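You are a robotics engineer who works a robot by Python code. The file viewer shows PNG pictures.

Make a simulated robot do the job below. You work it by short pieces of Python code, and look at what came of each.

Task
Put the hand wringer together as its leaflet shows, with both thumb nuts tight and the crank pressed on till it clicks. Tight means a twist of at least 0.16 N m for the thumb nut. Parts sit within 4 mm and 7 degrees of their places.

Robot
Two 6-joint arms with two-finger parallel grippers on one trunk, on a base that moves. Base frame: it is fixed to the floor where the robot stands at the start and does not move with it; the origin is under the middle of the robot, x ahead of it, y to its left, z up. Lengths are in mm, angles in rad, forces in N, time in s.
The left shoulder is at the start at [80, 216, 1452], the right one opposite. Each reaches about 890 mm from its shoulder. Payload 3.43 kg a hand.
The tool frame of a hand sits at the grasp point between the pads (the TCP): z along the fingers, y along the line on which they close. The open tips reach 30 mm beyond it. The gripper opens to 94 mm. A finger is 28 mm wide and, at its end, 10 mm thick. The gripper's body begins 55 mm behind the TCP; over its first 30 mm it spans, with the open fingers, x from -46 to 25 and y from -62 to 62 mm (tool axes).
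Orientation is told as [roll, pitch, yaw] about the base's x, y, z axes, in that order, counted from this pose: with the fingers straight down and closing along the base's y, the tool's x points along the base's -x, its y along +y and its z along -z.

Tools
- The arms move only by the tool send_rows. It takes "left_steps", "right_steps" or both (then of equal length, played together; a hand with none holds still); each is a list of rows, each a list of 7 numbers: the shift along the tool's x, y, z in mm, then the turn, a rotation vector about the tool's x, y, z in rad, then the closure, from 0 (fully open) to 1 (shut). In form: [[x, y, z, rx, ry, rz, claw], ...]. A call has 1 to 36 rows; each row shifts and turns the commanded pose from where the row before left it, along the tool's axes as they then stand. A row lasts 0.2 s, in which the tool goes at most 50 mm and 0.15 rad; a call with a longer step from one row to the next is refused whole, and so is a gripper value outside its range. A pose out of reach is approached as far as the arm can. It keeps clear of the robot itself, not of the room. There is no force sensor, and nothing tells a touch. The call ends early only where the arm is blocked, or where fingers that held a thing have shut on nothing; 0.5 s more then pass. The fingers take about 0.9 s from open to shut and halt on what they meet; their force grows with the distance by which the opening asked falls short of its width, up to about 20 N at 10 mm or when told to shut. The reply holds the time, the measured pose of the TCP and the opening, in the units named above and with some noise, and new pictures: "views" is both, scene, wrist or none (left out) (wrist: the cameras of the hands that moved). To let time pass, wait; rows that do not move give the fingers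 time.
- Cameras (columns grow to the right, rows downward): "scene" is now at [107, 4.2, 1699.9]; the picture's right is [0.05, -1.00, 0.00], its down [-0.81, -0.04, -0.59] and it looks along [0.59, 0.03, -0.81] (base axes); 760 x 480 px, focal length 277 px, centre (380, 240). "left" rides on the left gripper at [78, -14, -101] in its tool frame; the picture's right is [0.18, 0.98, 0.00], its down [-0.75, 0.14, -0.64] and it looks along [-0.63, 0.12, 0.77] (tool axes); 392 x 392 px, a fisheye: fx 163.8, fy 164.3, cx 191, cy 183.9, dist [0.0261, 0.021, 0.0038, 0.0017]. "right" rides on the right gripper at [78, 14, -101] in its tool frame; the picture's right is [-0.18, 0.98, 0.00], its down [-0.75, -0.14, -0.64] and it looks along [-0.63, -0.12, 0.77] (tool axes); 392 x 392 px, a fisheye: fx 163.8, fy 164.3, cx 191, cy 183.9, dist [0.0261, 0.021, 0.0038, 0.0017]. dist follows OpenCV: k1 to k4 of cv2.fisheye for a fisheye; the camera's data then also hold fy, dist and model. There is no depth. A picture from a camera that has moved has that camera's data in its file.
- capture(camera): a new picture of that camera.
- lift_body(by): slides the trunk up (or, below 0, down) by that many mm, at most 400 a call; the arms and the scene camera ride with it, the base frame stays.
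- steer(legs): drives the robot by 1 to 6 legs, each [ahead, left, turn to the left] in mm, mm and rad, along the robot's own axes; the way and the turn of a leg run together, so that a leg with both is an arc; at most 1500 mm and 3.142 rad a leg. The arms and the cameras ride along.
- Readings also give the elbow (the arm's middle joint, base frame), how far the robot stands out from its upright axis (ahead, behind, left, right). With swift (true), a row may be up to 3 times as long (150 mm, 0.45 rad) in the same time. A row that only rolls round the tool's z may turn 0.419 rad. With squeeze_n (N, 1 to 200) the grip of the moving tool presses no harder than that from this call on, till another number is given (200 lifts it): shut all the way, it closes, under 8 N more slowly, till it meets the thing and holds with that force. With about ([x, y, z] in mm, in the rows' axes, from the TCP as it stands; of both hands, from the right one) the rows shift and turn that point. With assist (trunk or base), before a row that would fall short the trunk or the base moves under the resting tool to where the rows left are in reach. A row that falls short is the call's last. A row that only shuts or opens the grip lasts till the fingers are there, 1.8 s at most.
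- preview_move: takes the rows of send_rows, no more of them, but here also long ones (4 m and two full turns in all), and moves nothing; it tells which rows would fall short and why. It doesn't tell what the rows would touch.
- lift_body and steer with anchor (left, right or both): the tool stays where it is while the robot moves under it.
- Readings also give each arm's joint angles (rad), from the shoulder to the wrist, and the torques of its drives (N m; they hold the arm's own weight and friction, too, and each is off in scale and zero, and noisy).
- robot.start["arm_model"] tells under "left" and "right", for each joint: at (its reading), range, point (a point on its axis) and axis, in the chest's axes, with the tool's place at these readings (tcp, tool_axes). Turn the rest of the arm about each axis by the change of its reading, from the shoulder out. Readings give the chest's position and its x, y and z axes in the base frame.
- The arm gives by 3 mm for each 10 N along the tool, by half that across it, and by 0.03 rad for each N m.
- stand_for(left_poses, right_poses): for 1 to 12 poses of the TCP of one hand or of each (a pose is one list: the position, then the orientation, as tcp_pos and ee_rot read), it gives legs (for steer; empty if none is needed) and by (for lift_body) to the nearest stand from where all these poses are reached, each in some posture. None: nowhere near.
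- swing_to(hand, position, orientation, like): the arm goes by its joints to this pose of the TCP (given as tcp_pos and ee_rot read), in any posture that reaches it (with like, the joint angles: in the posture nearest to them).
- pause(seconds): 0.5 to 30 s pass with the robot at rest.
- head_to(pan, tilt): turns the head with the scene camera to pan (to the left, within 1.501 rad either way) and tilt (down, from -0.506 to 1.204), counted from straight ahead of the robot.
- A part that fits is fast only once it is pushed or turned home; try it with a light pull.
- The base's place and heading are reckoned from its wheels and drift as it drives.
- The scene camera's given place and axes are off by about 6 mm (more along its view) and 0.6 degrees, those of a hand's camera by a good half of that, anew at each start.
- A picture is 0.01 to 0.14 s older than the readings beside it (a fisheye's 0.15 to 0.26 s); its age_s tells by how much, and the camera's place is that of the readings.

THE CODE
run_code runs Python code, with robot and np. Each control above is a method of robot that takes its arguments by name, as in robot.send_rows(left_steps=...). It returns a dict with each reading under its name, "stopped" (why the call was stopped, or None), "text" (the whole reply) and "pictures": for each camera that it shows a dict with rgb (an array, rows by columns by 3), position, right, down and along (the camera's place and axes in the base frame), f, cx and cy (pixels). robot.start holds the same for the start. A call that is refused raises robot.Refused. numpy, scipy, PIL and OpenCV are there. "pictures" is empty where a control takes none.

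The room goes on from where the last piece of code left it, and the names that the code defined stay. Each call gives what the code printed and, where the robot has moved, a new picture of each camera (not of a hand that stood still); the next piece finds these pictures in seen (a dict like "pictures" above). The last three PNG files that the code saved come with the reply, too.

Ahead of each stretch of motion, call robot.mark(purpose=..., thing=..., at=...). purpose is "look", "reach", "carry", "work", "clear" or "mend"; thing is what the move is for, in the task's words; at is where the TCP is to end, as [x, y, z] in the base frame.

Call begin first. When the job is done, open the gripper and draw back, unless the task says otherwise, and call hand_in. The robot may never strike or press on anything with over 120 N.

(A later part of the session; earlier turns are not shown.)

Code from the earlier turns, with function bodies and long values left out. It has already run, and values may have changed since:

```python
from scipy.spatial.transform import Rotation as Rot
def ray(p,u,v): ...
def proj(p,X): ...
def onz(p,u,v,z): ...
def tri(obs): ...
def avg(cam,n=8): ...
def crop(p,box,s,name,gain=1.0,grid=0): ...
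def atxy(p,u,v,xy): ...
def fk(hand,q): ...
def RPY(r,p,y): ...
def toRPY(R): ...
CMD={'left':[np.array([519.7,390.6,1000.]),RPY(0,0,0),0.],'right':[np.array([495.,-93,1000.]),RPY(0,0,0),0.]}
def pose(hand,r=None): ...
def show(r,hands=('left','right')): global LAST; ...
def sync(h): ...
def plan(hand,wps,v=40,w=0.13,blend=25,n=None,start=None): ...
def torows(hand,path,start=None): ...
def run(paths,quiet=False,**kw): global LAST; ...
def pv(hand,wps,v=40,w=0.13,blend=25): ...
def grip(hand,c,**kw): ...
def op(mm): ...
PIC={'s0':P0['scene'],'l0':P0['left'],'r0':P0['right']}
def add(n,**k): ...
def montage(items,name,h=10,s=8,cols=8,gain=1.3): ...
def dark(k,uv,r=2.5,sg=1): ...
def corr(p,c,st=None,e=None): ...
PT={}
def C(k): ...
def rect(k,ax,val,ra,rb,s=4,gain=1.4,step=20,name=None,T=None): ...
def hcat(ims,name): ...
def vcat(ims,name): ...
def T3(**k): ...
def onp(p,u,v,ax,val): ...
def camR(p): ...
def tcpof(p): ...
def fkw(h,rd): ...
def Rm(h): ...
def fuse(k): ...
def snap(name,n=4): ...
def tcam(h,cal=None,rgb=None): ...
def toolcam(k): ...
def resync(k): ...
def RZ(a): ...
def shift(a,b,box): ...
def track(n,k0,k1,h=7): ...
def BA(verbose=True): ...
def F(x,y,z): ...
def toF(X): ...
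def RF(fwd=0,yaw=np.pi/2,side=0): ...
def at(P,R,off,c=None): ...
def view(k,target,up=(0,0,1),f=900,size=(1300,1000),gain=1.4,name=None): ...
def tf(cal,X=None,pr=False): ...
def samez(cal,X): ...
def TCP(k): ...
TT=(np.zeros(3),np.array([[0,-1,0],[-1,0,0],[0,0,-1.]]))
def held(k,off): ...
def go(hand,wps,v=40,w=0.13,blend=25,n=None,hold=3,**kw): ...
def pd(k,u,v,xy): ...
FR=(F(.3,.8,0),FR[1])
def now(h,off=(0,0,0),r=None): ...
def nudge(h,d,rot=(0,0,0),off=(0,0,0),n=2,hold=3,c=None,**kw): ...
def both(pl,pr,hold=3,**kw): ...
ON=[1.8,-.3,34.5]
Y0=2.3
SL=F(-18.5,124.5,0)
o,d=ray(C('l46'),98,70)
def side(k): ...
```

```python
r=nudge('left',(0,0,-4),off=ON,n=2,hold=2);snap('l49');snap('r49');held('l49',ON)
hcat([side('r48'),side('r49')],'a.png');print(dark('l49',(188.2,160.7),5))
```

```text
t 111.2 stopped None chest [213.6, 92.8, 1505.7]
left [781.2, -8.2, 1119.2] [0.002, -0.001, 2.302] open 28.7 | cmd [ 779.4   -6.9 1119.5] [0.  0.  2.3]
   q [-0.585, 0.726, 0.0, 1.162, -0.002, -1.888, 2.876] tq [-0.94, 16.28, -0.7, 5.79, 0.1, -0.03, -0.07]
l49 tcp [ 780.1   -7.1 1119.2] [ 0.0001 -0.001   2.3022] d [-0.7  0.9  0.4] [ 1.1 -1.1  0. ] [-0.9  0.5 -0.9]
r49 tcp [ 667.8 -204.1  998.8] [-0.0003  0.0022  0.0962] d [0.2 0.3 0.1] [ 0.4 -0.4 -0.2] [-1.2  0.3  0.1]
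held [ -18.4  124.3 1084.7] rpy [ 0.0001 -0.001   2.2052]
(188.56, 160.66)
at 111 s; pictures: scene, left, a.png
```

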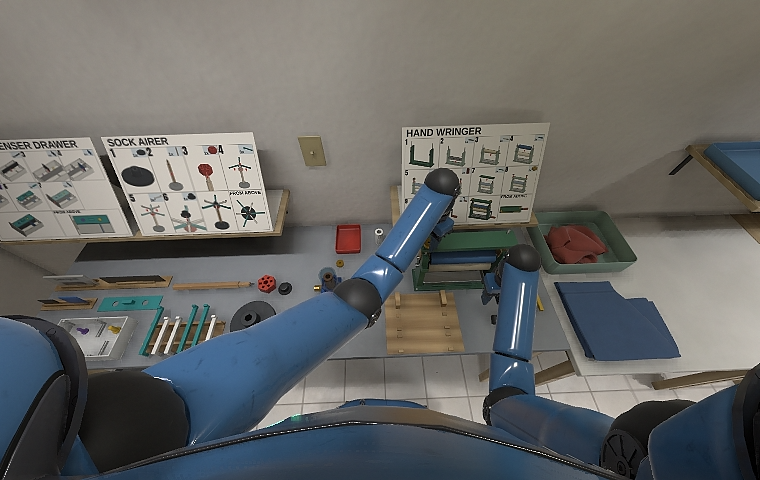

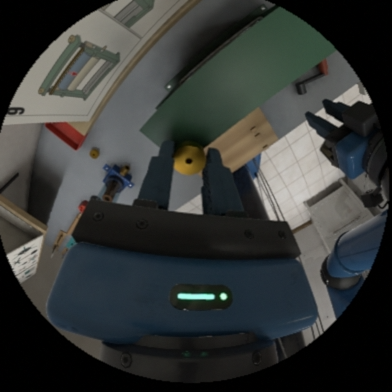

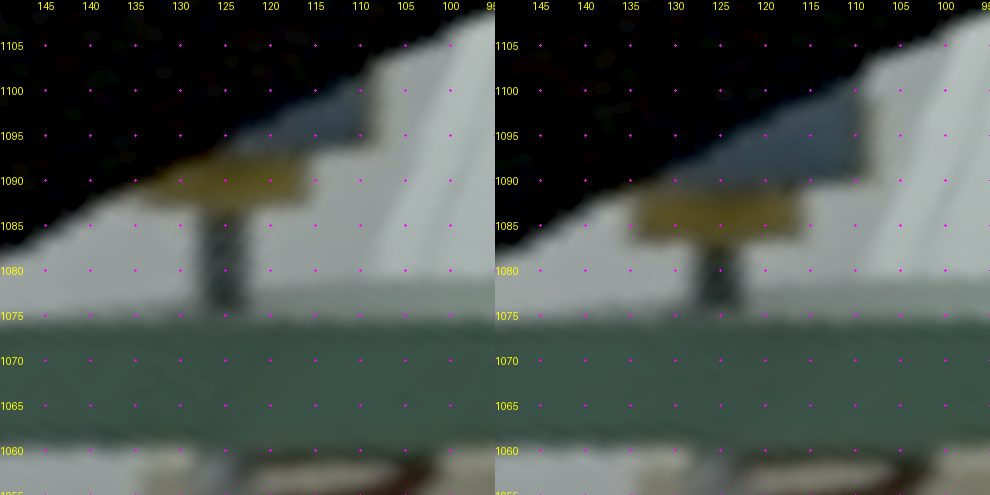

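```python
r=nudge('left',(0,0,-5.5),off=ON,n=2,hold=2);snap('l50');snap('r50');held('l50',ON)
hcat([side('r49'),side('r50')],'a.png');print(dark('l50',(188.2,160.7),5))
```

```text
t 112.1 stopped None chest [212.8, 93.3, 1505.8]
left [781.1, -7.3, 1117.0] [-0.002, 0.002, 2.304] open 28.5 | cmd [ 779.4   -6.9 1114. ] [0.  0.  2.3]
   q [-0.585, 0.724, 0.0, 1.159, -0.003, -1.878, 2.876] tq [-1.72, 13.45, -0.68, 3.69, 0.49, -0.06, -0.1]
l50 tcp [ 780.3   -6.7 1116.4] [-0.0031  0.0033  2.3029] d [-0.4  0.5 -0.6] [ 0.8 -0.6  0.6] [-0.8  0.3  0.1]
r50 tcp [ 667.3 -203.7  999. ] [-0.0003  0.0025  0.0963] d [0.2 0.2 0.2] [ 0.5 -0.4 -0.1] [-1.5  0.4 -0.3]
held [ -18.1  124.6 1081.9] rpy [-0.0031  0.0033  2.2059]
(188.6, 161.86)
at 112 s; pictures: scene, a.png
```

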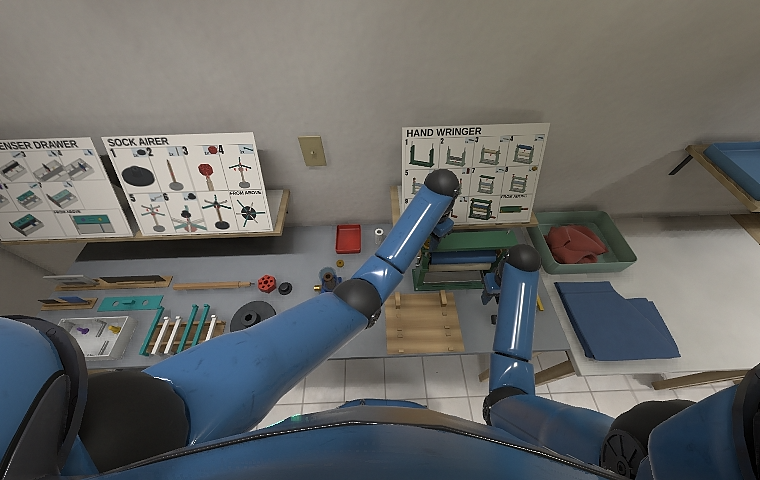

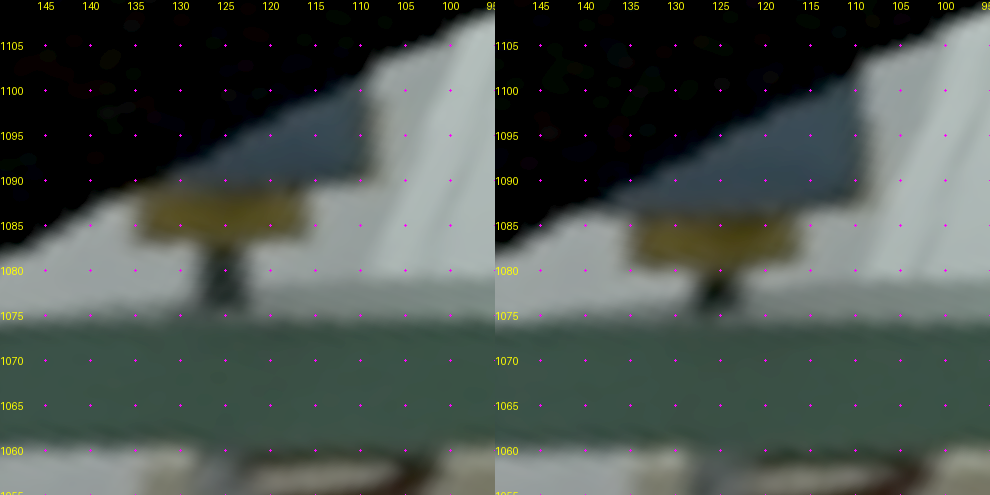

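```python
def twist(h,ang,dz,off,step=.4,c=None,hold=0,**kw):
    p,R,c0=CMD[h];P=p+R@np.array(off,float);n=int(np.ceil(abs(ang)/step-1e-9));path=[]
    for i in range(1,n+1):
        R1=R@RZ(ang*i/n);path.append((P+[0,0,dz*i/n]-R1@np.array(off,float),R1,c0 if c is None else c))
    return run({h:path+path[-1:]*hold},**kw)
robot.mark(purpose='work',thing='thumb nut',at=[float(x) for x in SL+[0,0,1111]])
ON=[1.2,-.2,34.5]
try: r=twist('left',2.4,-.8,ON)
except robot.Refused as e: print(e)
snap('l51');snap('r51');held('l51',ON)
hcat([side('r50'),side('r51')],'a.png');print(dark('l51',(188.2,160.7),5))
```

```text
t 113.7 stopped None chest [212.9, 93.1, 1505.7]
left [782.6, -8.2, 1116.0] [0.002, -0.005, -0.096] open 28.6 | cmd [ 781.6   -7.6 1113.2] [ 0.   0.  -0.1]
   q [-0.585, 0.731, 0.0, 1.141, -0.005, -1.871, 0.48] tq [-1.8, 13.32, -0.69, 3.72, 0.24, -0.3, -0.16]
l51 tcp [ 782.2   -8.3 1115.8] [ 0.0027 -0.0052 -0.0948] d [ 0.  -0.7  0.3] [0.4 0.1 0.2] [-1.   1.1 -1. ]
r51 tcp [ 667.1 -203.6  999. ] [0.0006 0.0018 0.0962] d [0.  0.5 0. ] [ 0.4 -0.5 -0.1] [-0.9  0.   0.1]
held [ -18.8  124.1 1081.3] rpy [ 0.0027 -0.0052 -0.1918]
(188.59, 161.18)
at 114 s; pictures: scene, left, a.png
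```

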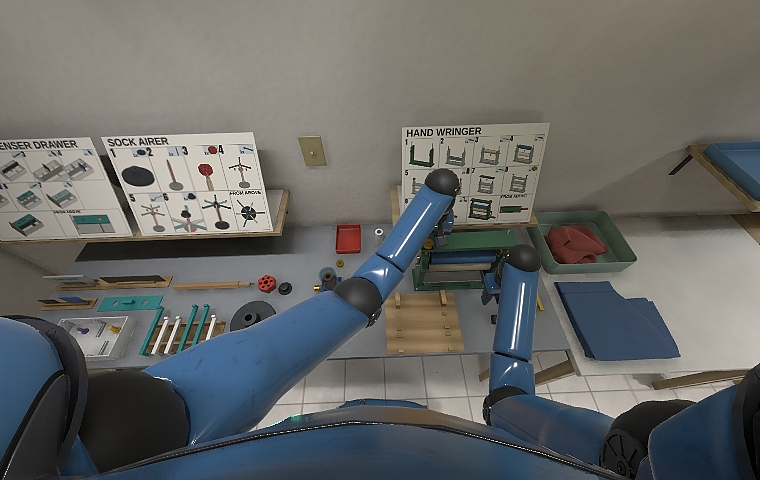

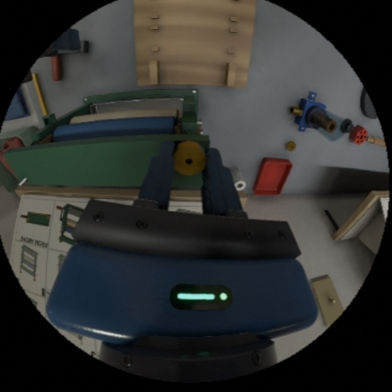

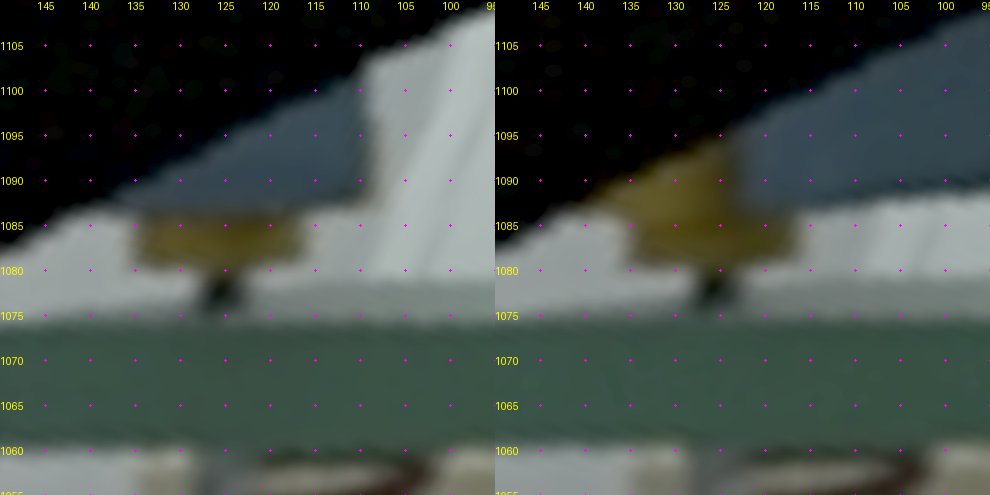

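```python
r=twist('left',3.36,-.5,ON,step=.4)
snap('l52');snap('r52');held('l52',ON)
hcat([side('r50'),side('r51'),side('r52')],'a.png');print(dark('l52',(188.2,160.7),5))
def prof(k):
    p=dict(C('r50'));p['rgb']=PIC[k]['rgb'];a=np.array(rect(p,'x',-18.5,(1055,1090),(129,134),T=FR,step=500,s=4,gain=1)).astype(float)[:,:,2].mean(1);return a
import matplotlib;matplotlib.use('Agg');import matplotlib.pyplot as plt
def plotp(ks):
    plt.figure(figsize=(10,4))
    for k in ks: plt.plot(1090-(np.arange(140)+.5)/4,prof(k),label=k)
    plt.legend();plt.grid();plt.savefig('b.png');plt.close()
plotp(['r49','r50','r51','r52'])
```

```text
t 116.0 stopped None chest [213.1, 92.8, 1505.7]
left [780.4, -6.8, 1114.1] [-0.002, 0.006, 2.827] open 28.3 | cmd [ 779.1   -7.4 1112.7] [0.    0.    2.823]
   q [-0.585, 0.719, 0.0, 1.162, -0.002, -1.874, -2.882] tq [-1.39, 13.7, -0.97, 4.42, 0.31, -0.38, -0.16]
l52 tcp [ 779.1   -6.5 1114.9] [-0.0008  0.007   2.8274] d [-1.2  0.5  1.1] [ 1.3 -0.3 -0.8] [-0.2 -0.3 -0.5]
r52 tcp [ 667.1 -203.9  998.9] [0.0008 0.0019 0.096 ] d [0.1 0.5 0.1] [ 0.4 -0.5 -0.1] [-0.9  0.   0.1]
held [ -19.3  125.8 1080.4] rpy [-0.0008  0.007   2.7304]
(188.5, 161.91)
Traceback (most recent call last):
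  File "code71", line 7, in <module>
    import matplotlib;matplotlib.use('Agg');import matplotlib.pyplot as plt
    ^^^^^^^^^^^^^^^^^
ModuleNotFoundError: No module named 'matplotlib'
at 116 s; pictures: scene, left, a.png
```

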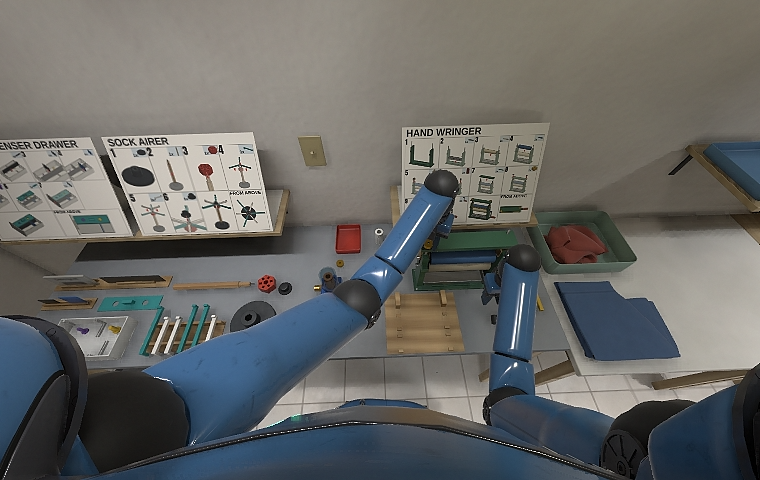

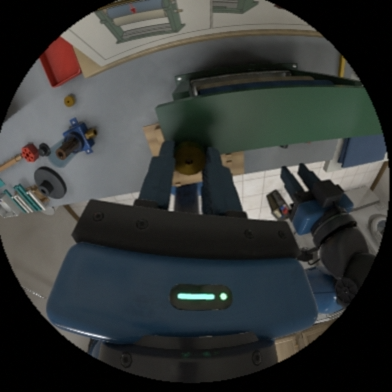

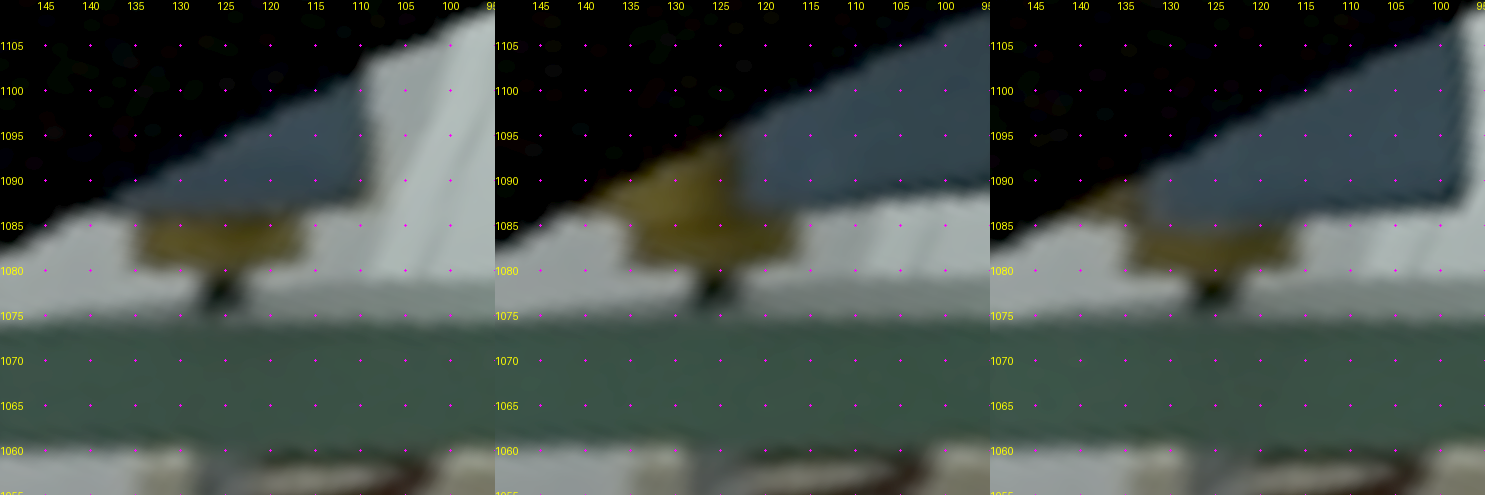

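```python
def edge(k):
    a=prof(k);z=1090-(np.arange(140)+.5)/4;m=(z<1084)&(z>1074);return [(float(x),int(y)) for x,y in zip(z[m][::3],a[m][::3])]
for k in ['r50','r51','r52']: print(k,edge(k))
def regrip(h,P,ang=-5.76):
    grip(h,op(38),quiet=True)
    p,R,c=CMD[h];n=int(np.ceil(abs(ang)/.412));path=[(p+(np.array(P)-p)*min(1,i/4),R@RZ(ang*i/n),c) for i in range(1,n+1)]
    r=run({h:path});print('free',now(h,[0,0,25]));return r
r=regrip('left',F(-19,124.5,1114))
r=grip('left',1);print(now('left',[0,0,25]))
r=twist('left',2.88,-.6,[0,0,0],step=.412);snap('r53');print(now('left',[0,0,25]),edge('r53'))
hcat([side('r52'),side('r53')],'a.png')
```

```text
r50 [(1083.875, 15), (1083.125, 15), (1082.375, 15), (1081.625, 19), (1080.875, 31), (1080.125, 59), (1079.375, 94), (1078.625, 116), (1077.875, 119), (1077.125, 107), (1076.375, 87), (1075.625, 70), (1074.875, 57), (1074.125, 45)]
r51 [(1083.875, 9), (1083.125, 11), (1082.375, 13), (1081.625, 16), (1080.875, 24), (1080.125, 46), (1079.375, 78), (1078.625, 103), (1077.875, 109), (1077.125, 98), (1076.375, 78), (1075.625, 64), (1074.875, 52), (1074.125, 41)]
r52 [(1083.875, 22), (1083.125, 18), (1082.375, 15), (1081.625, 15), (1080.875, 16), (1080.125, 28), (1079.375, 52), (1078.625, 86), (1077.875, 107), (1077.125, 103), (1076.375, 85), (1075.625, 68), (1074.875, 55), (1074.125, 43)]
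t 120.1 stopped None chest [213.5, 92.7, 1505.7]
left [780.2, -8.7, 1112.0] [0.003, 0.002, 2.304] open 38.2 | cmd [ 780.9   -8.  1114. ] [0.  0.  2.3]
   q [-0.583, 0.724, 0.0, 1.147, 0.003, -1.871, 2.878] tq [-0.96, 16.36, -0.7, 5.45, 0.13, 0.01, -0.21]
free [ -19.9  124.5 1087.1]
t 121.5 stopped None chest [214.6, 91.9, 1506.7]
left [781.1, -7.9, 1113.4] [0.001, 0.002, 2.304] open 28.3 | cmd [ 780.9   -8.  1114. ] [0.  0.  2.3]
   q [-0.585, 0.724, 0.0, 1.148, 0.002, -1.871, 2.878] tq [-3.83, 15.06, -0.74, 5.25, 0.99, -0.6, -0.01]
[ -19.1  124.3 1088.5]
t 123.4 stopped None chest [215.0, 91.5, 1506.7]
left [783.1, -7.3, 1111.8] [0.002, -0.005, -0.579] open 28.2 | cmd [ 780.9   -8.  1113.4] [ 0.    0.   -0.58]
   q [-0.585, 0.724, 0.0, 1.147, -0.002, -1.868, -0.005] tq [-2.15, 14.65, -0.7, 5.04, 0.46, -0.95, -0.12]
r53 tcp [ 668.2 -203.8  998.9] [0.0009 0.0028 0.0963] d [0.1 1.3 0.1] [ 0.1 -0.6 -0.5] [-0.4 -1.4  0.8]
[ -17.3  124.5 1087.2] [(1083.875, 33), (1083.125, 31), (1082.375, 27), (1081.625, 19), (1080.875, 16), (1080.125, 26), (1079.375, 51), (1078.625, 80), (1077.875, 92), (1077.125, 81), (1076.375, 63), (1075.625, 48), (1074.875, 37), (1074.125, 30)]
at 123 s; pictures: scene, left, a.png
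```

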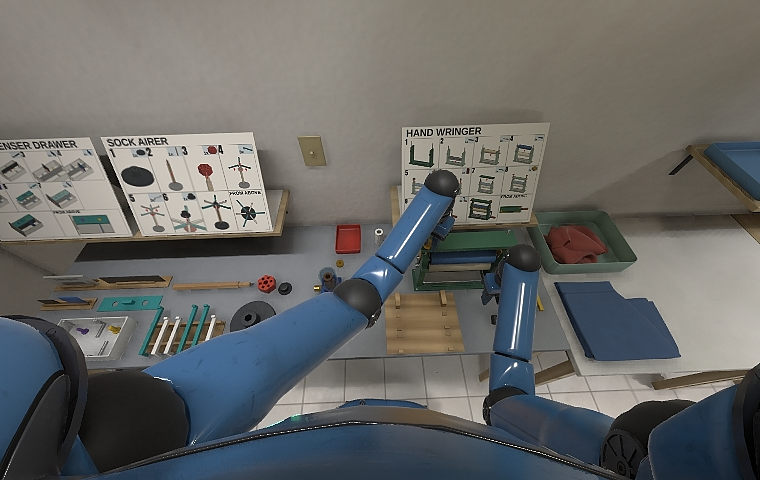

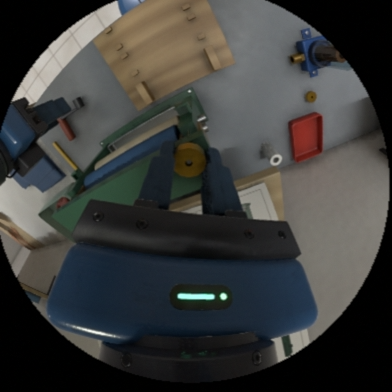

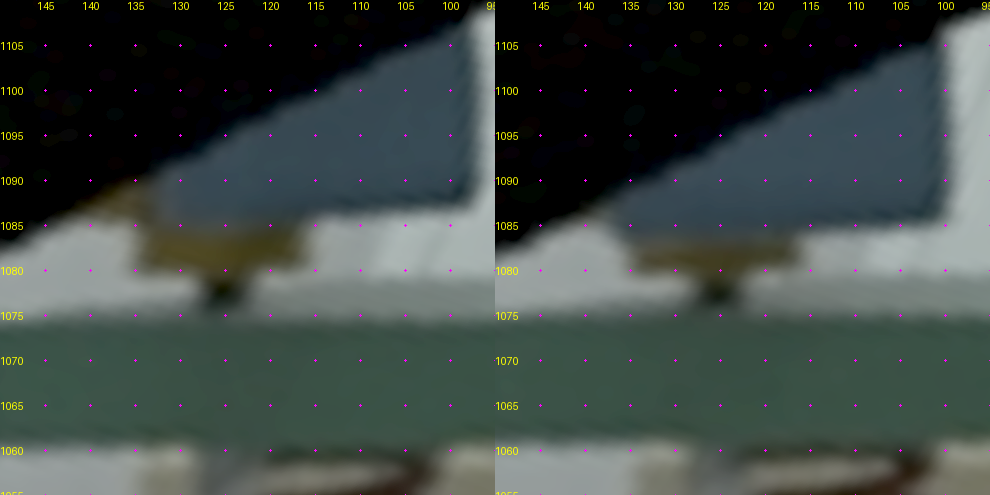

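```python
def gap(k,ref='r50'):
    p=dict(C(ref));out=[]
    for kk in (ref,k):
        p['rgb']=PIC[kk]['rgb'];out.append(np.array(rect(p,'x',-18.5,(1040,1095),(105,165),T=FR,step=500,s=8,gain=1)).astype(float))
    z=1095-(np.arange(440)+.5)/8;res=[]
    for a in out:
        bg=a[(z>1049)&(z<1052)][:,20:60,2].mean()
        def ed(y0,y1,z0,z1,th):
            v=a[:,int((165-y1)*8):int((165-y0)*8),2].mean(1)/bg;m=(z<z1)&(z>z0);v=v[m];zz=z[m];i=np.argmax(v>th);return zz[i]
        res.append((ed(129.5,133.5,1070,1083.5,.3),ed(117.5,120.5,1070,1083.5,.3),ed(138,150,1055,1068,.6)))
    print(k,np.round(res[1],2),'moved',np.round(np.array(res[1][:2])-res[0][:2]-(res[1][2]-res[0][2]),2))
r=twist('left',2.88,-.5,[0,0,0],step=.412);snap('r54');snap('l54');print(now('left',[0,0,25]))
for k in ['r49','r51','r52','r53','r54']: gap(k)
hcat([side('r50'),side('r52'),side('r54')],'a.png')
hcat([crop(PIC[k],(165,135,215,185),10,None,2,10) for k in ['l50','l52','l54']],'b.png')
```

```text
t 125.1 stopped None chest [214.1, 92.0, 1506.7]
left [779.7, -7.5, 1112.8] [-0.002, 0.001, 2.825] open 28.2 | cmd [ 780.9   -8.  1112.9] [0.    0.    2.823]
   q [-0.585, 0.724, 0.0, 1.147, -0.002, -1.869, -2.883] tq [-3.69, 15.41, -1.3, 5.35, 0.89, -0.31, -0.2]
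r54 tcp [ 667.7 -203.4  999.2] [0.0006 0.0018 0.0965] d [0.1 1.3 0.1] [ 0.1 -0.6 -0.5] [-0.5 -1.3  0.8]
l54 tcp [ 780.1   -6.8 1112.7] [-0.0017  0.0017  2.8253] d [ 0.2  1.2 -0.4] [-0.4 -0.7  0.1] [ 0.4 -1.1  0.7]
[ -19.8  125.  1088. ]
r49 [1083.44 1083.44 1060.19] moved [2.38 1.88]
r51 [1080.44 1080.94 1059.94] moved [-0.38 -0.38]
r52 [1079.81 1080.19 1059.81] moved [-0.88 -1.  ]
r53 [1079.81 1080.56 1060.31] moved [-1.38 -1.12]
r54 [1079.19 1083.44 1060.19] moved [-1.88  1.88]
at 125 s; pictures: scene, left, a.png, b.png
```

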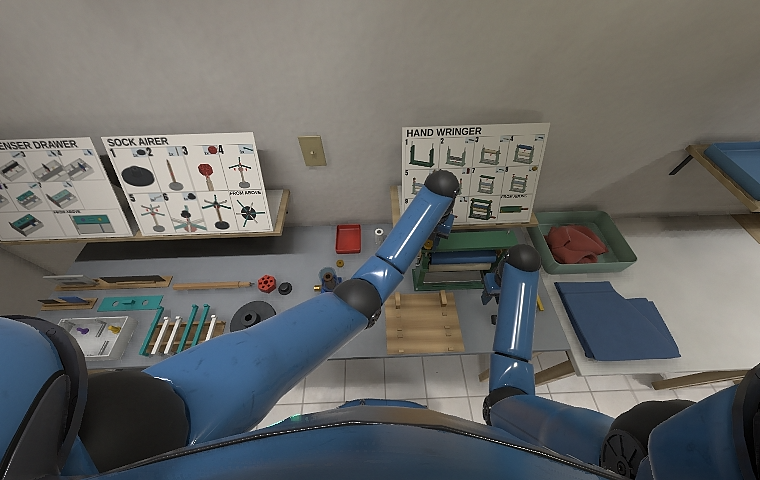

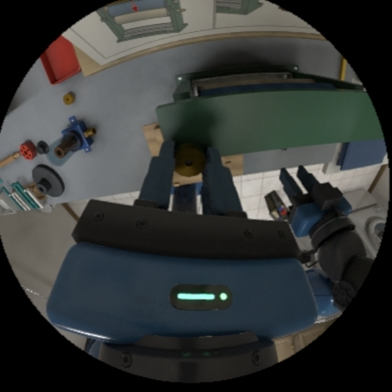

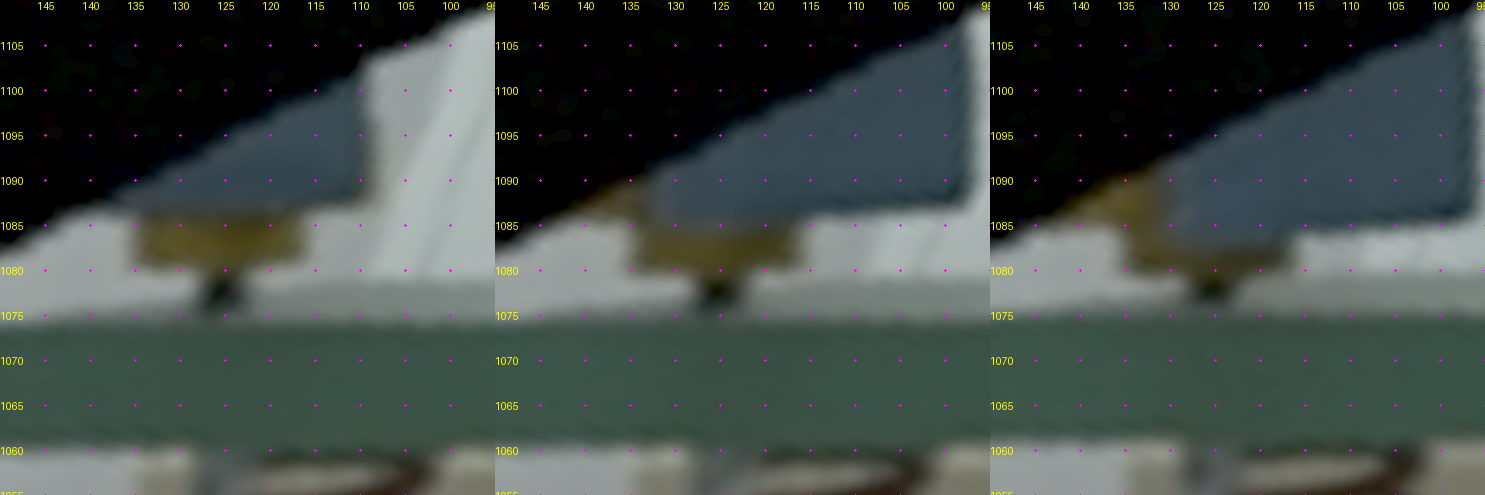

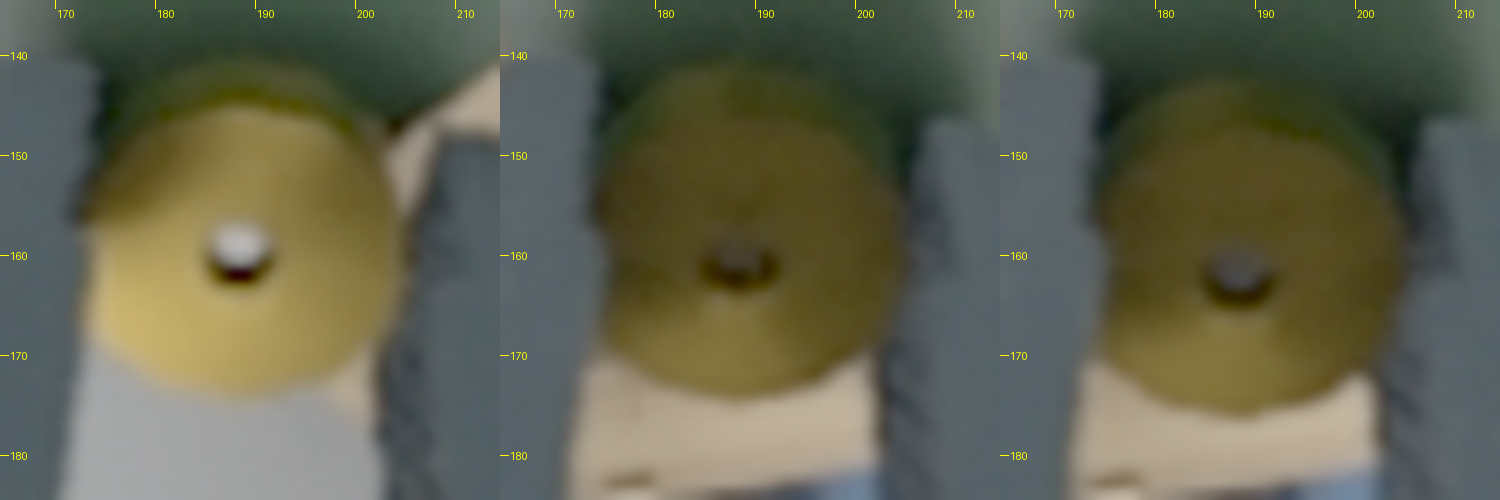

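```python
LOG=[]
def stroke(h,off=(0,0,0),parts=2,lim=-.33,total=5.76):
    for i in range(parts):
        r=twist(h,total/parts,-total/6.283/parts,off,step=.412,quiet=True)
        tq=r[h+'_joint torques'];lag=Rot.from_matrix(pose(h,r)[1].T@CMD[h][1]).as_rotvec()[2]
        print(' t',r['clock'],'q7',r[h+'_joint angles'][6],'tq',tq,'lag',round(lag,3),'open',r[h+'_opening'],now(h,[0,0,25]),r['stopped'])
        if tq[6]<lim or lag>.02 or r['stopped']: return True
    return False
def regrip(h,P,ang=-5.76,**kw):
    grip(h,op(38),quiet=True)
    p,R,c=CMD[h];n=int(np.ceil(abs(ang)/.412));path=[(p+(np.array(P)-p)*min(1,i/4),R@RZ(ang*i/n),c) for i in range(1,n+1)]
    run({h:path},quiet=True);print('free',now(h,[0,0,25]));return grip(h,1,quiet=True,**kw)
z=1114
for j in range(2):
    regrip('left',F(-18.2,125.2,z),squeeze_n=13);z-=.9
    done=stroke('left');snap(f'r55{j}');gap(f'r55{j}')
    if done: break
snap('l55');hcat([side('r54'),side(f'r55{j}')],'a.png')
```

```text
free [ -18.4  124.1 1088.2]
 t 132.9 q7 -0.01 tq [0.51, 15.41, -0.64, 5.25, -0.35, -0.26, -0.07] lag -0.001 open 28.2 [ -18.3  124.6 1088.3] None
 t 134.6 q7 -2.889 tq [0.48, 15.3, -0.76, 4.95, -0.5, -0.38, -0.2] lag -0.001 open 28.2 [ -18.2  124.5 1088.1] None
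r550 tcp [ 668.4 -204.3  998.7] [0.0006 0.0016 0.0963] d [ 1.1  0.9 -0.1] [-0.7 -0.4 -0.1] [-0.8 -1.   0.4]
r550 [1077.31 1083.44 1060.19] moved [-3.75  1.88]
free [ -17.4  125.3 1087. ]
 t 142.4 q7 -0.009 tq [0.76, 15.4, -0.97, 4.93, -0.42, -0.44, -0.17] lag -0.001 open 28.3 [ -18.2  124.6 1086.6] None
 t 144.3 q7 -2.894 tq [0.81, 15.23, -1.26, 5.64, -0.44, -0.35, -0.14] lag -0.008 open 28.3 [ -18.8  124.2 1084.8] None
r551 tcp [ 668.5 -204.2  998.8] [0.0006 0.0016 0.0963] d [ 1.2  0.9 -0.2] [-0.7 -0.5 -0.2] [-1.  -0.9  0.7]
r551 [1083.44 1083.44 1060.06] moved [2.5 2. ]
l55 tcp [ 780.8   -7.3 1110.5] [0.0021 0.0013 2.8156] d [-0.4  1.5  1. ] [ 0.3 -1.  -1.4] [ 0.4 -0.9  0.7]
at 144 s; pictures: scene, a.png
```

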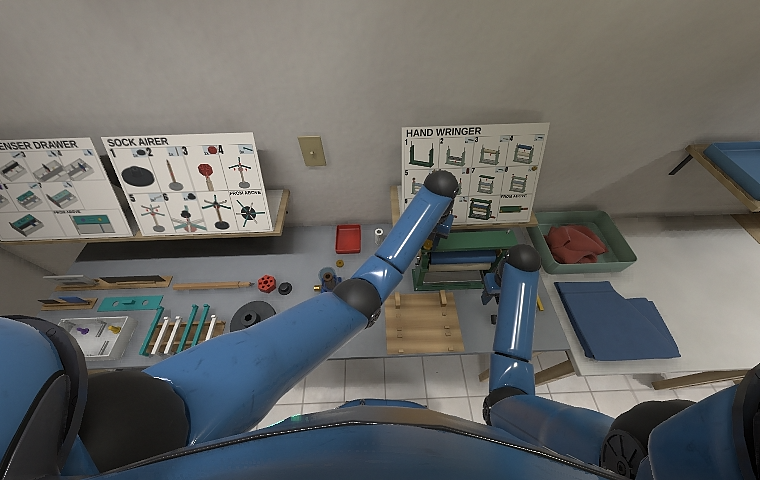

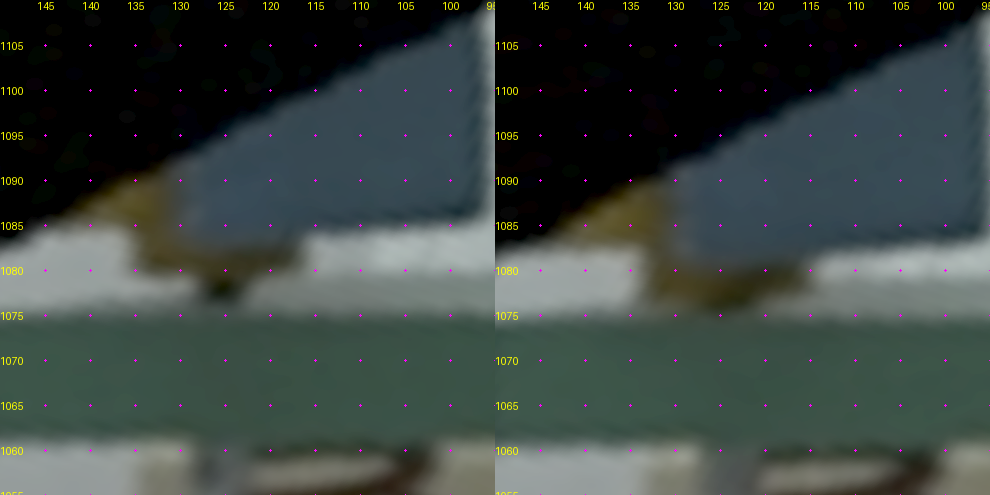

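```python
regrip('left',F(-18.4,125,1112.3))
done=stroke('left',parts=4,lim=-.36);snap('r56');snap('l56');print(done)
hcat([side('r551'),side('r56')],'a.png')
```

```text
free [ -18.   125.7 1085.1]
 t 150.8 q7 1.429 tq [0.13, 14.9, -0.77, 5.16, -0.34, -0.43, -0.15] lag -0.006 open 28.2 [ -17.8  125.6 1084.8] None
 t 152.1 q7 -0.005 tq [0.62, 15.3, -0.94, 5.43, -0.41, -0.16, -0.22] lag 0.001 open 28.5 [ -18.8  125.1 1084.4] None
 t 153.3 q7 -1.443 tq [-0.97, 15.25, -0.81, 4.88, 0.11, -0.06, -0.25] lag 0.007 open 29.4 [ -17.7  126.3 1085. ] None
 t 155.2 q7 -2.885 tq [0.58, 15.05, -0.75, 5.0, -0.51, -0.46, -0.09] lag 0.004 open 29.4 [ -17.9  125.1 1083.2] None
r56 tcp [ 668.4 -204.   998.8] [0.0006 0.0016 0.0963] d [ 1.2  0.7 -0.1] [-0.7 -0.8 -0.2] [-1.   0.1  0.6]
l56 tcp [ 781.9   -6.3 1108.3] [0.0011 0.0039 2.8252] d [0.1 1.4 0.1] [-0.  -0.8 -0.4] [-0.2 -1.2  0.6]
False
at 155 s; pictures: scene, a.png
```

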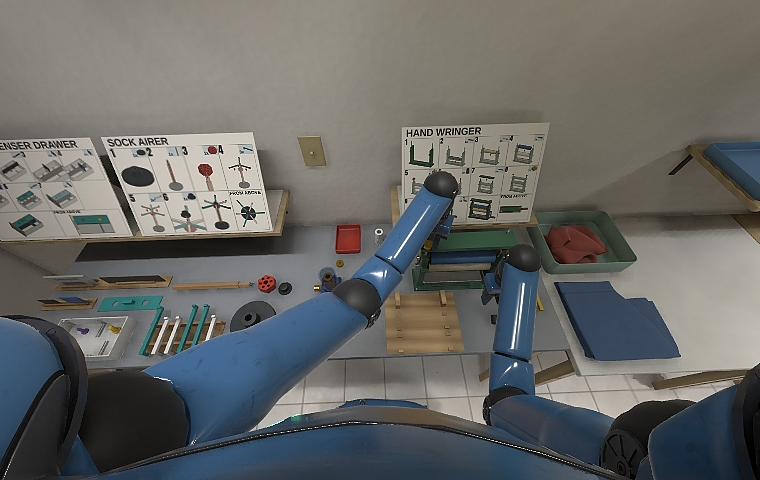

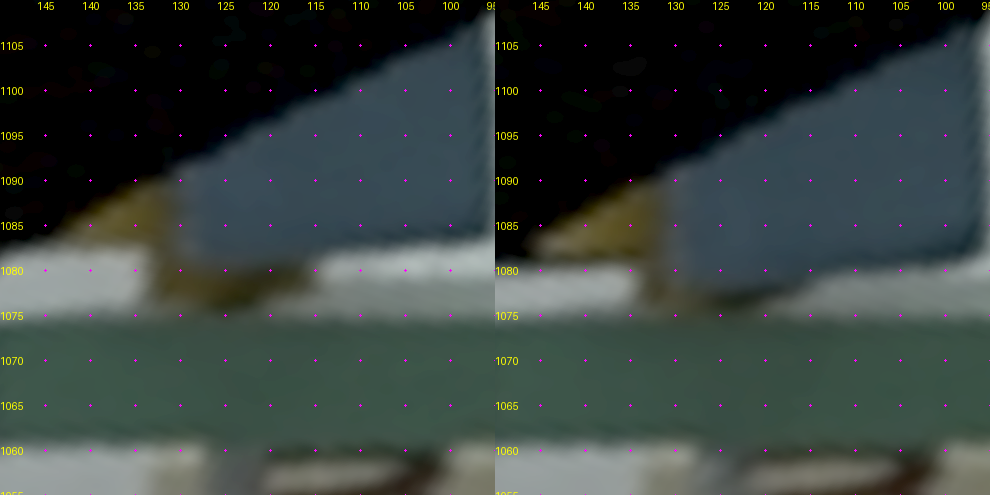

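```python
P=CMD['left'][0]+[0,0,2]
grip('left',op(38),quiet=True);snap('l57')
zt=1091.5
rect(toolcam('l57'),'z',-(TCP('l57')[0][2]-zt),(-22,22),(-25,22),T=TT,step=5,s=16,gain=2,name='a.png');
```

```text
l57 tcp [ 781.8   -6.3 1108.1] [0.0009 0.0049 2.8254] d [-1.   0.9  0.3] [ 0.4 -1.1 -1. ] [1.1 0.4 1.4]
at 156 s; pictures: scene, left, a.png
```

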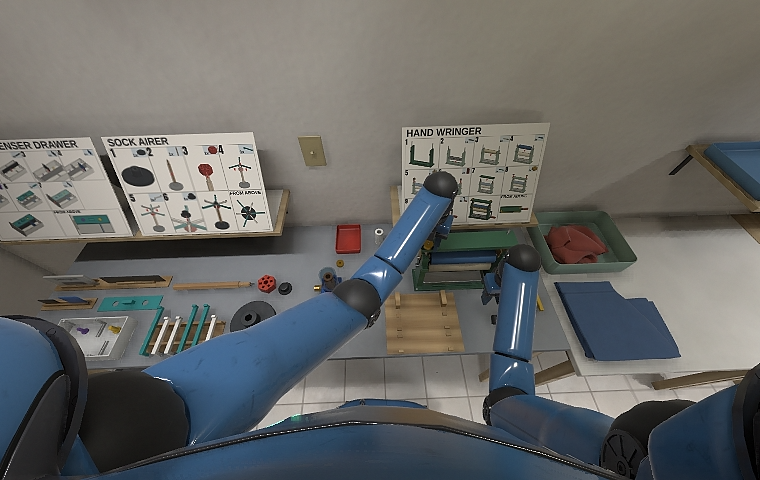

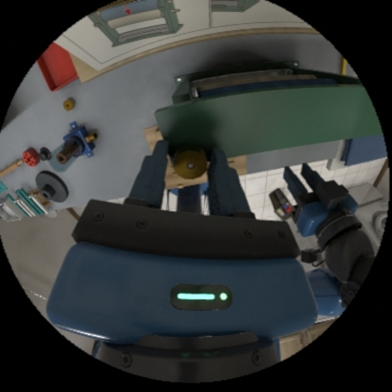

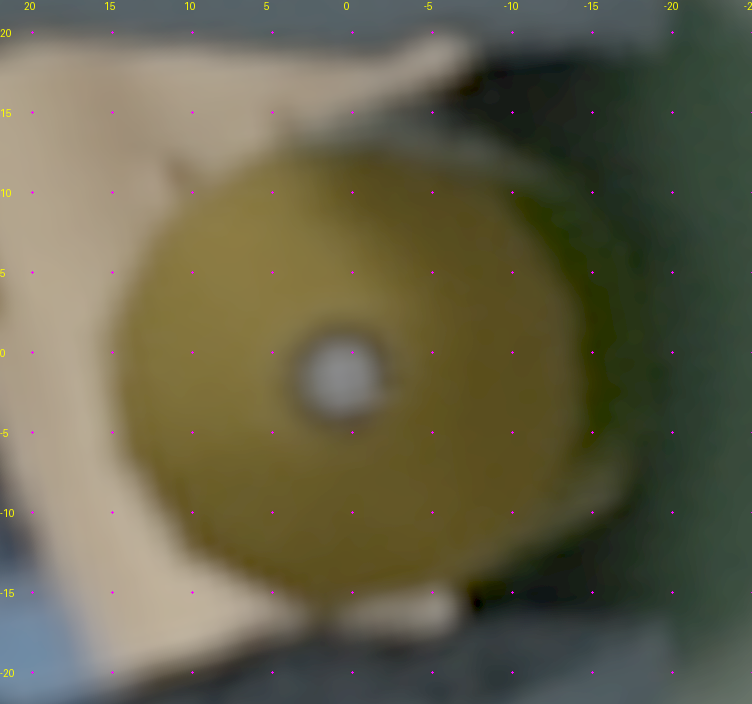

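```python
p,R,c=CMD['left'];P=p+R@np.array([-.6,1.4,0])+[0,0,2]
run({'left':[(p+(P-p)*i/3,R@RZ(-1.22*i/3),c) for i in (1,2,3)]})
r=grip('left',1,squeeze_n=200)
for i in range(5):
    r=twist('left',.1,0,[0,0,0],quiet=True)
    print(r['clock'],r['left_joint angles'][6],r['left_joint torques'],r['left_opening'],round(Rot.from_matrix(pose('left',r)[1].T@CMD['left'][1]).as_rotvec()[2],3))
    if r['left_joint torques'][6]<-.42: break
snap('l58');rect(toolcam('l58'),'z',-(TCP('l58')[0][2]-zt),(-22,22),(-25,22),T=TT,step=5,s=16,gain=2,name='a.png');
```

```text
t 157.1 stopped None chest [213.4, 92.8, 1505.0]
left [780.9, -8.7, 1111.5] [0.005, 0.003, -2.24] open 38.5 | cmd [ 780.5   -8.6 1113.4] [ 0.    0.   -2.24]
   q [-0.586, 0.723, 0.0, 1.145, -0.003, -1.864, -1.663] tq [-0.97, 15.99, -0.7, 5.24, 0.06, -0.13, -0.14]
t 157.8 stopped None chest [213.2, 92.8, 1505.0]
left [780.9, -8.7, 1111.2] [0.003, 0.003, -2.239] open 28.9 | cmd [ 780.5   -8.6 1113.4] [ 0.    0.   -2.24]
   q [-0.586, 0.724, 0.0, 1.141, -0.002, -1.862, -1.663] tq [-0.55, 16.23, -0.47, 5.34, 0.02, 0.02, -0.13]
158.8 -1.765 [-1.0, 16.99, -0.83, 6.2, 0.02, 0.14, -0.13] 28.6 0.001
159.4 -1.864 [-1.14, 16.58, -0.67, 6.09, 0.07, -0.15, -0.13] 27.9 -0.001
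159.9 -1.958 [-1.24, 16.11, -0.77, 6.11, 0.22, -0.16, -0.44] 27.9 0.005
l58 tcp [ 779.5   -8.8 1111.6] [ 0.001   0.0021 -2.5344] d [-1.  -0.5  0.2] [ 0.9 -0.1  0.1] [ 0.2  1.1 -0.6]
at 160 s; pictures: scene, left, a.png
```

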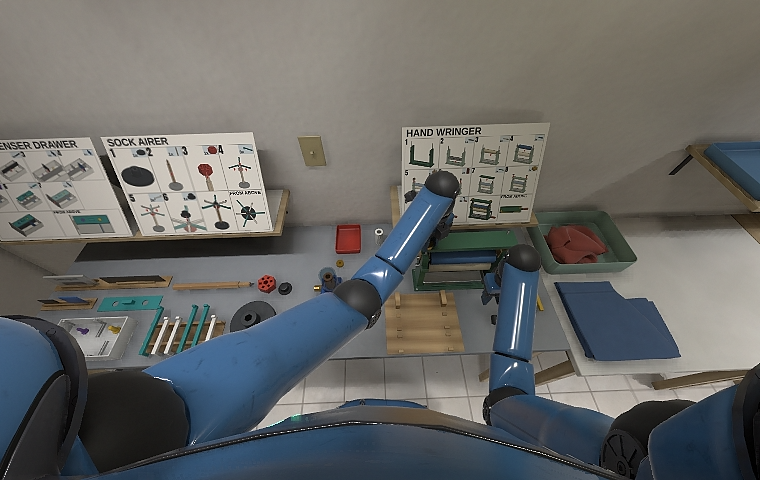

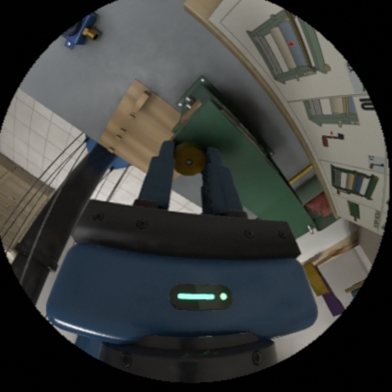

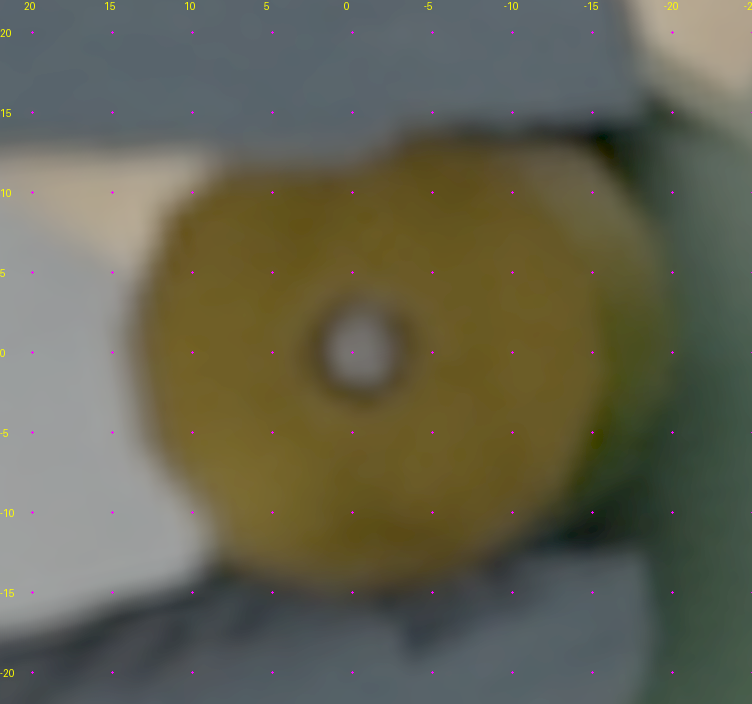

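```python
r=twist('left',.08,0,[0,0,0],quiet=True)
print(r['clock'],r['left_joint angles'][6],r['left_joint torques'],r['left_opening'],round(Rot.from_matrix(pose('left',r)[1].T@CMD['left'][1]).as_rotvec()[2],3))
snap('r59');side('r59').save('a.png')
hcat([rect(k,'z',837,(825,875),(270,320),step=5,s=9,gain=1.4) for k in ['r23','l52','l51']],'b.png')
```

```text
160.4 -2.037 [-0.82, 17.33, -0.84, 5.61, 0.13, 0.0, -0.52] 27.8 0.007
r59 tcp [ 667.3 -203.5  998.6] [0.0003 0.0015 0.0963] d [-0.1  0.9  0.1] [ 0.5 -0.8  0.1] [-0.9 -0.3 -0.3]
at 160 s; pictures: scene, left, a.png, b.png
```

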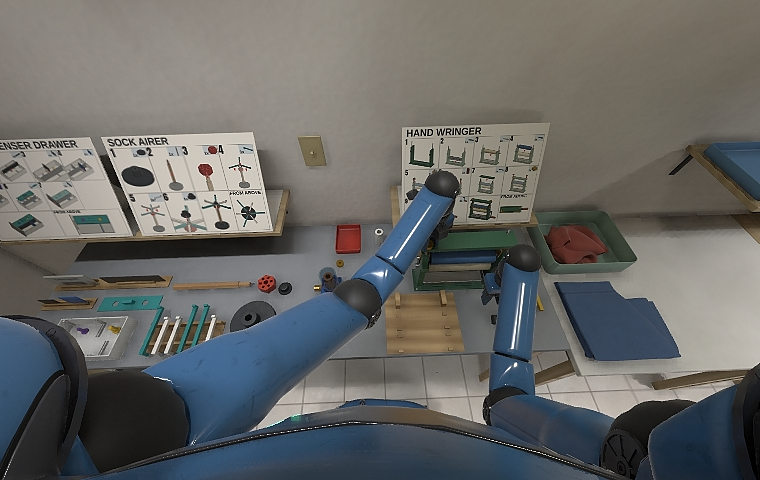

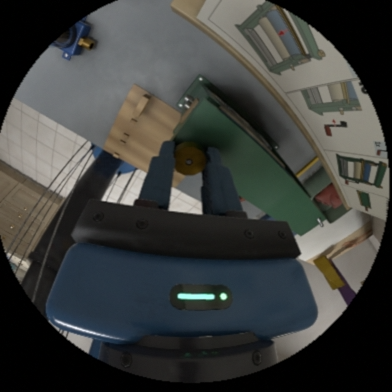

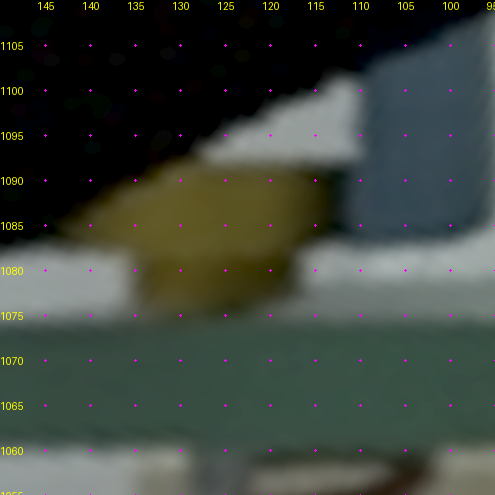

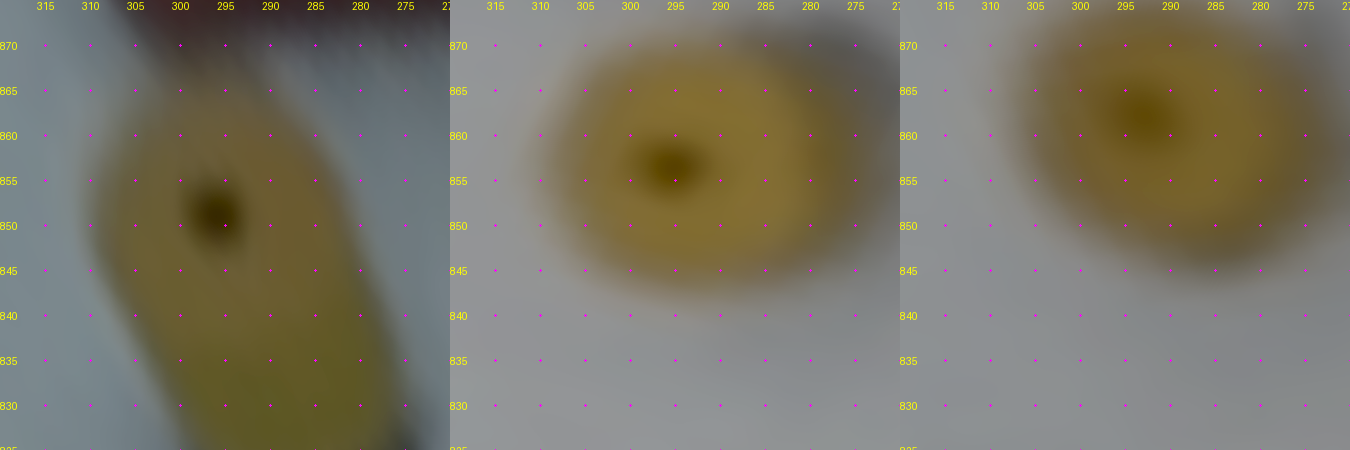

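```python
robot.mark(purpose='clear',thing='thumb nut',at=[float(x) for x in SL+[0,0,1135]])
r=grip('left',op(42));snap('l60');resync('l60')
y0=toRPY(CMD['left'][1])[2];CMD['left'][1]=RPY(0,0,y0);print(y0)
N2=PT['nut2']*[1,1,0]
wl=[(SL+[0,2,1136],),([800,70,1128],RPY(0,0,y0+.8)),([840,230,1030],RPY(0,0,y0+2.6)),(N2+[0,0,953],RPY(0,0,.75))]
pl=plan('left',wl,w=.36,blend=10);t=robot.preview_move(left_steps=torows('left',pl))['text'];print(t,len(pl));assert t.startswith('every')
robot.mark(purpose='reach',thing='thumb nut',at=[850.7,295.5,856.5])
r=run({'left':pl+pl[-1:]*3});snap('l61');snap('r61')
hcat([rect('l61','z',837,(825,875),(270,320),step=5,s=12,gain=1.4),side('r61')],'a.png')
```

```text
t 161.5 stopped None chest [213.4, 92.7, 1505.0]
left [781.1, -8.4, 1111.9] [0.0, 0.0, -2.621] open 42.0 | cmd [ 780.5   -8.6 1113.4] [ 0.    0.   -2.62]
   q [-0.586, 0.724, 0.0, 1.143, 0.0, -1.868, -2.046] tq [-0.7, 15.82, -0.85, 5.89, 0.01, -0.11, -0.11]
l60 tcp [ 779.9   -8.2 1111.7] [-0.     -0.0001 -2.6216] d [-0.8  0.1  0.5] [ 1.2 -0.2  0.2] [-0.9  0.3 -1.3]
-2.6215847064441533
every row is in reach 12
Traceback (most recent call last):
  File "code79", line 9, in <module>
    r=run({'left':pl+pl[-1:]*3});snap('l61');snap('r61')
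  File "code5", line 46, in run
    r=robot.send_rows(**a,**kw);LAST=r
Refused: row 2 steps farther than a row can; nothing moved
at 161 s; pictures: scene, left
```

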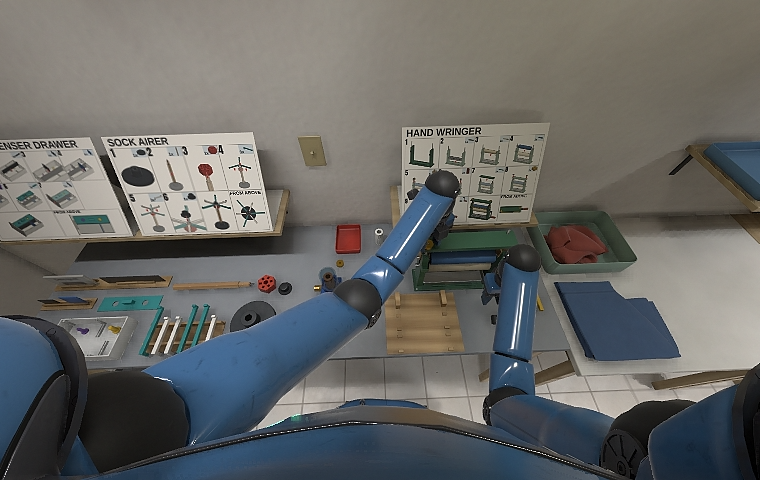

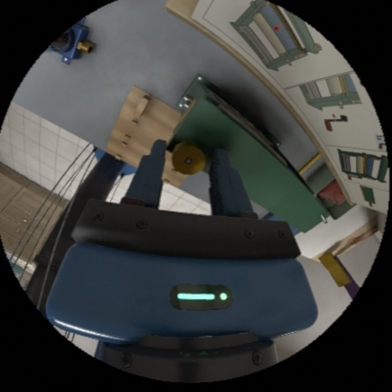

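```python
pl=plan('left',wl,w=.145,v=25,blend=5);t=robot.preview_move(left_steps=torows('left',pl))['text'];print(t,len(pl));assert t.startswith('every')
print(np.array([toF(p) for p,R,c in pl[:4]]).round())
r=run({'left':pl+pl[-1:]*3});snap('l61');snap('r61')
hcat([rect('l61','z',837,(825,875),(270,320),step=5,s=12,gain=1.4),side('r61')],'a.png')
```

```text
every row is in reach 26
[[ -19.  125. 1122.]
 [ -17.  129. 1136.]
 [ -13.  143. 1134.]
 [  -8.  156. 1133.]]
t 167.3 stopped None chest [213.4, 92.7, 1505.0]
left [852.6, 294.4, 954.8] [-0.001, -0.004, 0.751] open 42.0 | cmd [850.7 295.5 953. ] [0.   0.   0.75]
   q [-0.037, 0.654, 0.0, 0.773, -0.002, -1.424, 0.778] tq [-0.9, 14.95, -0.47, 5.74, 0.03, -0.15, -0.19]
l61 tcp [851.6 295.  954. ] [-0.0009 -0.0041  0.751 ] d [-0.2  0.8 -0.2] [ 1.  -0.6  0.8] [-1.6 -0.4 -1.1]
r61 tcp [ 667.4 -203.6  998.5] [0.0003 0.0016 0.0963] d [-0.1  0.9  0.1] [ 0.5 -0.7  0.1] [-0.9 -0.3 -0.3]
at 167 s; pictures: scene, left, a.png
```

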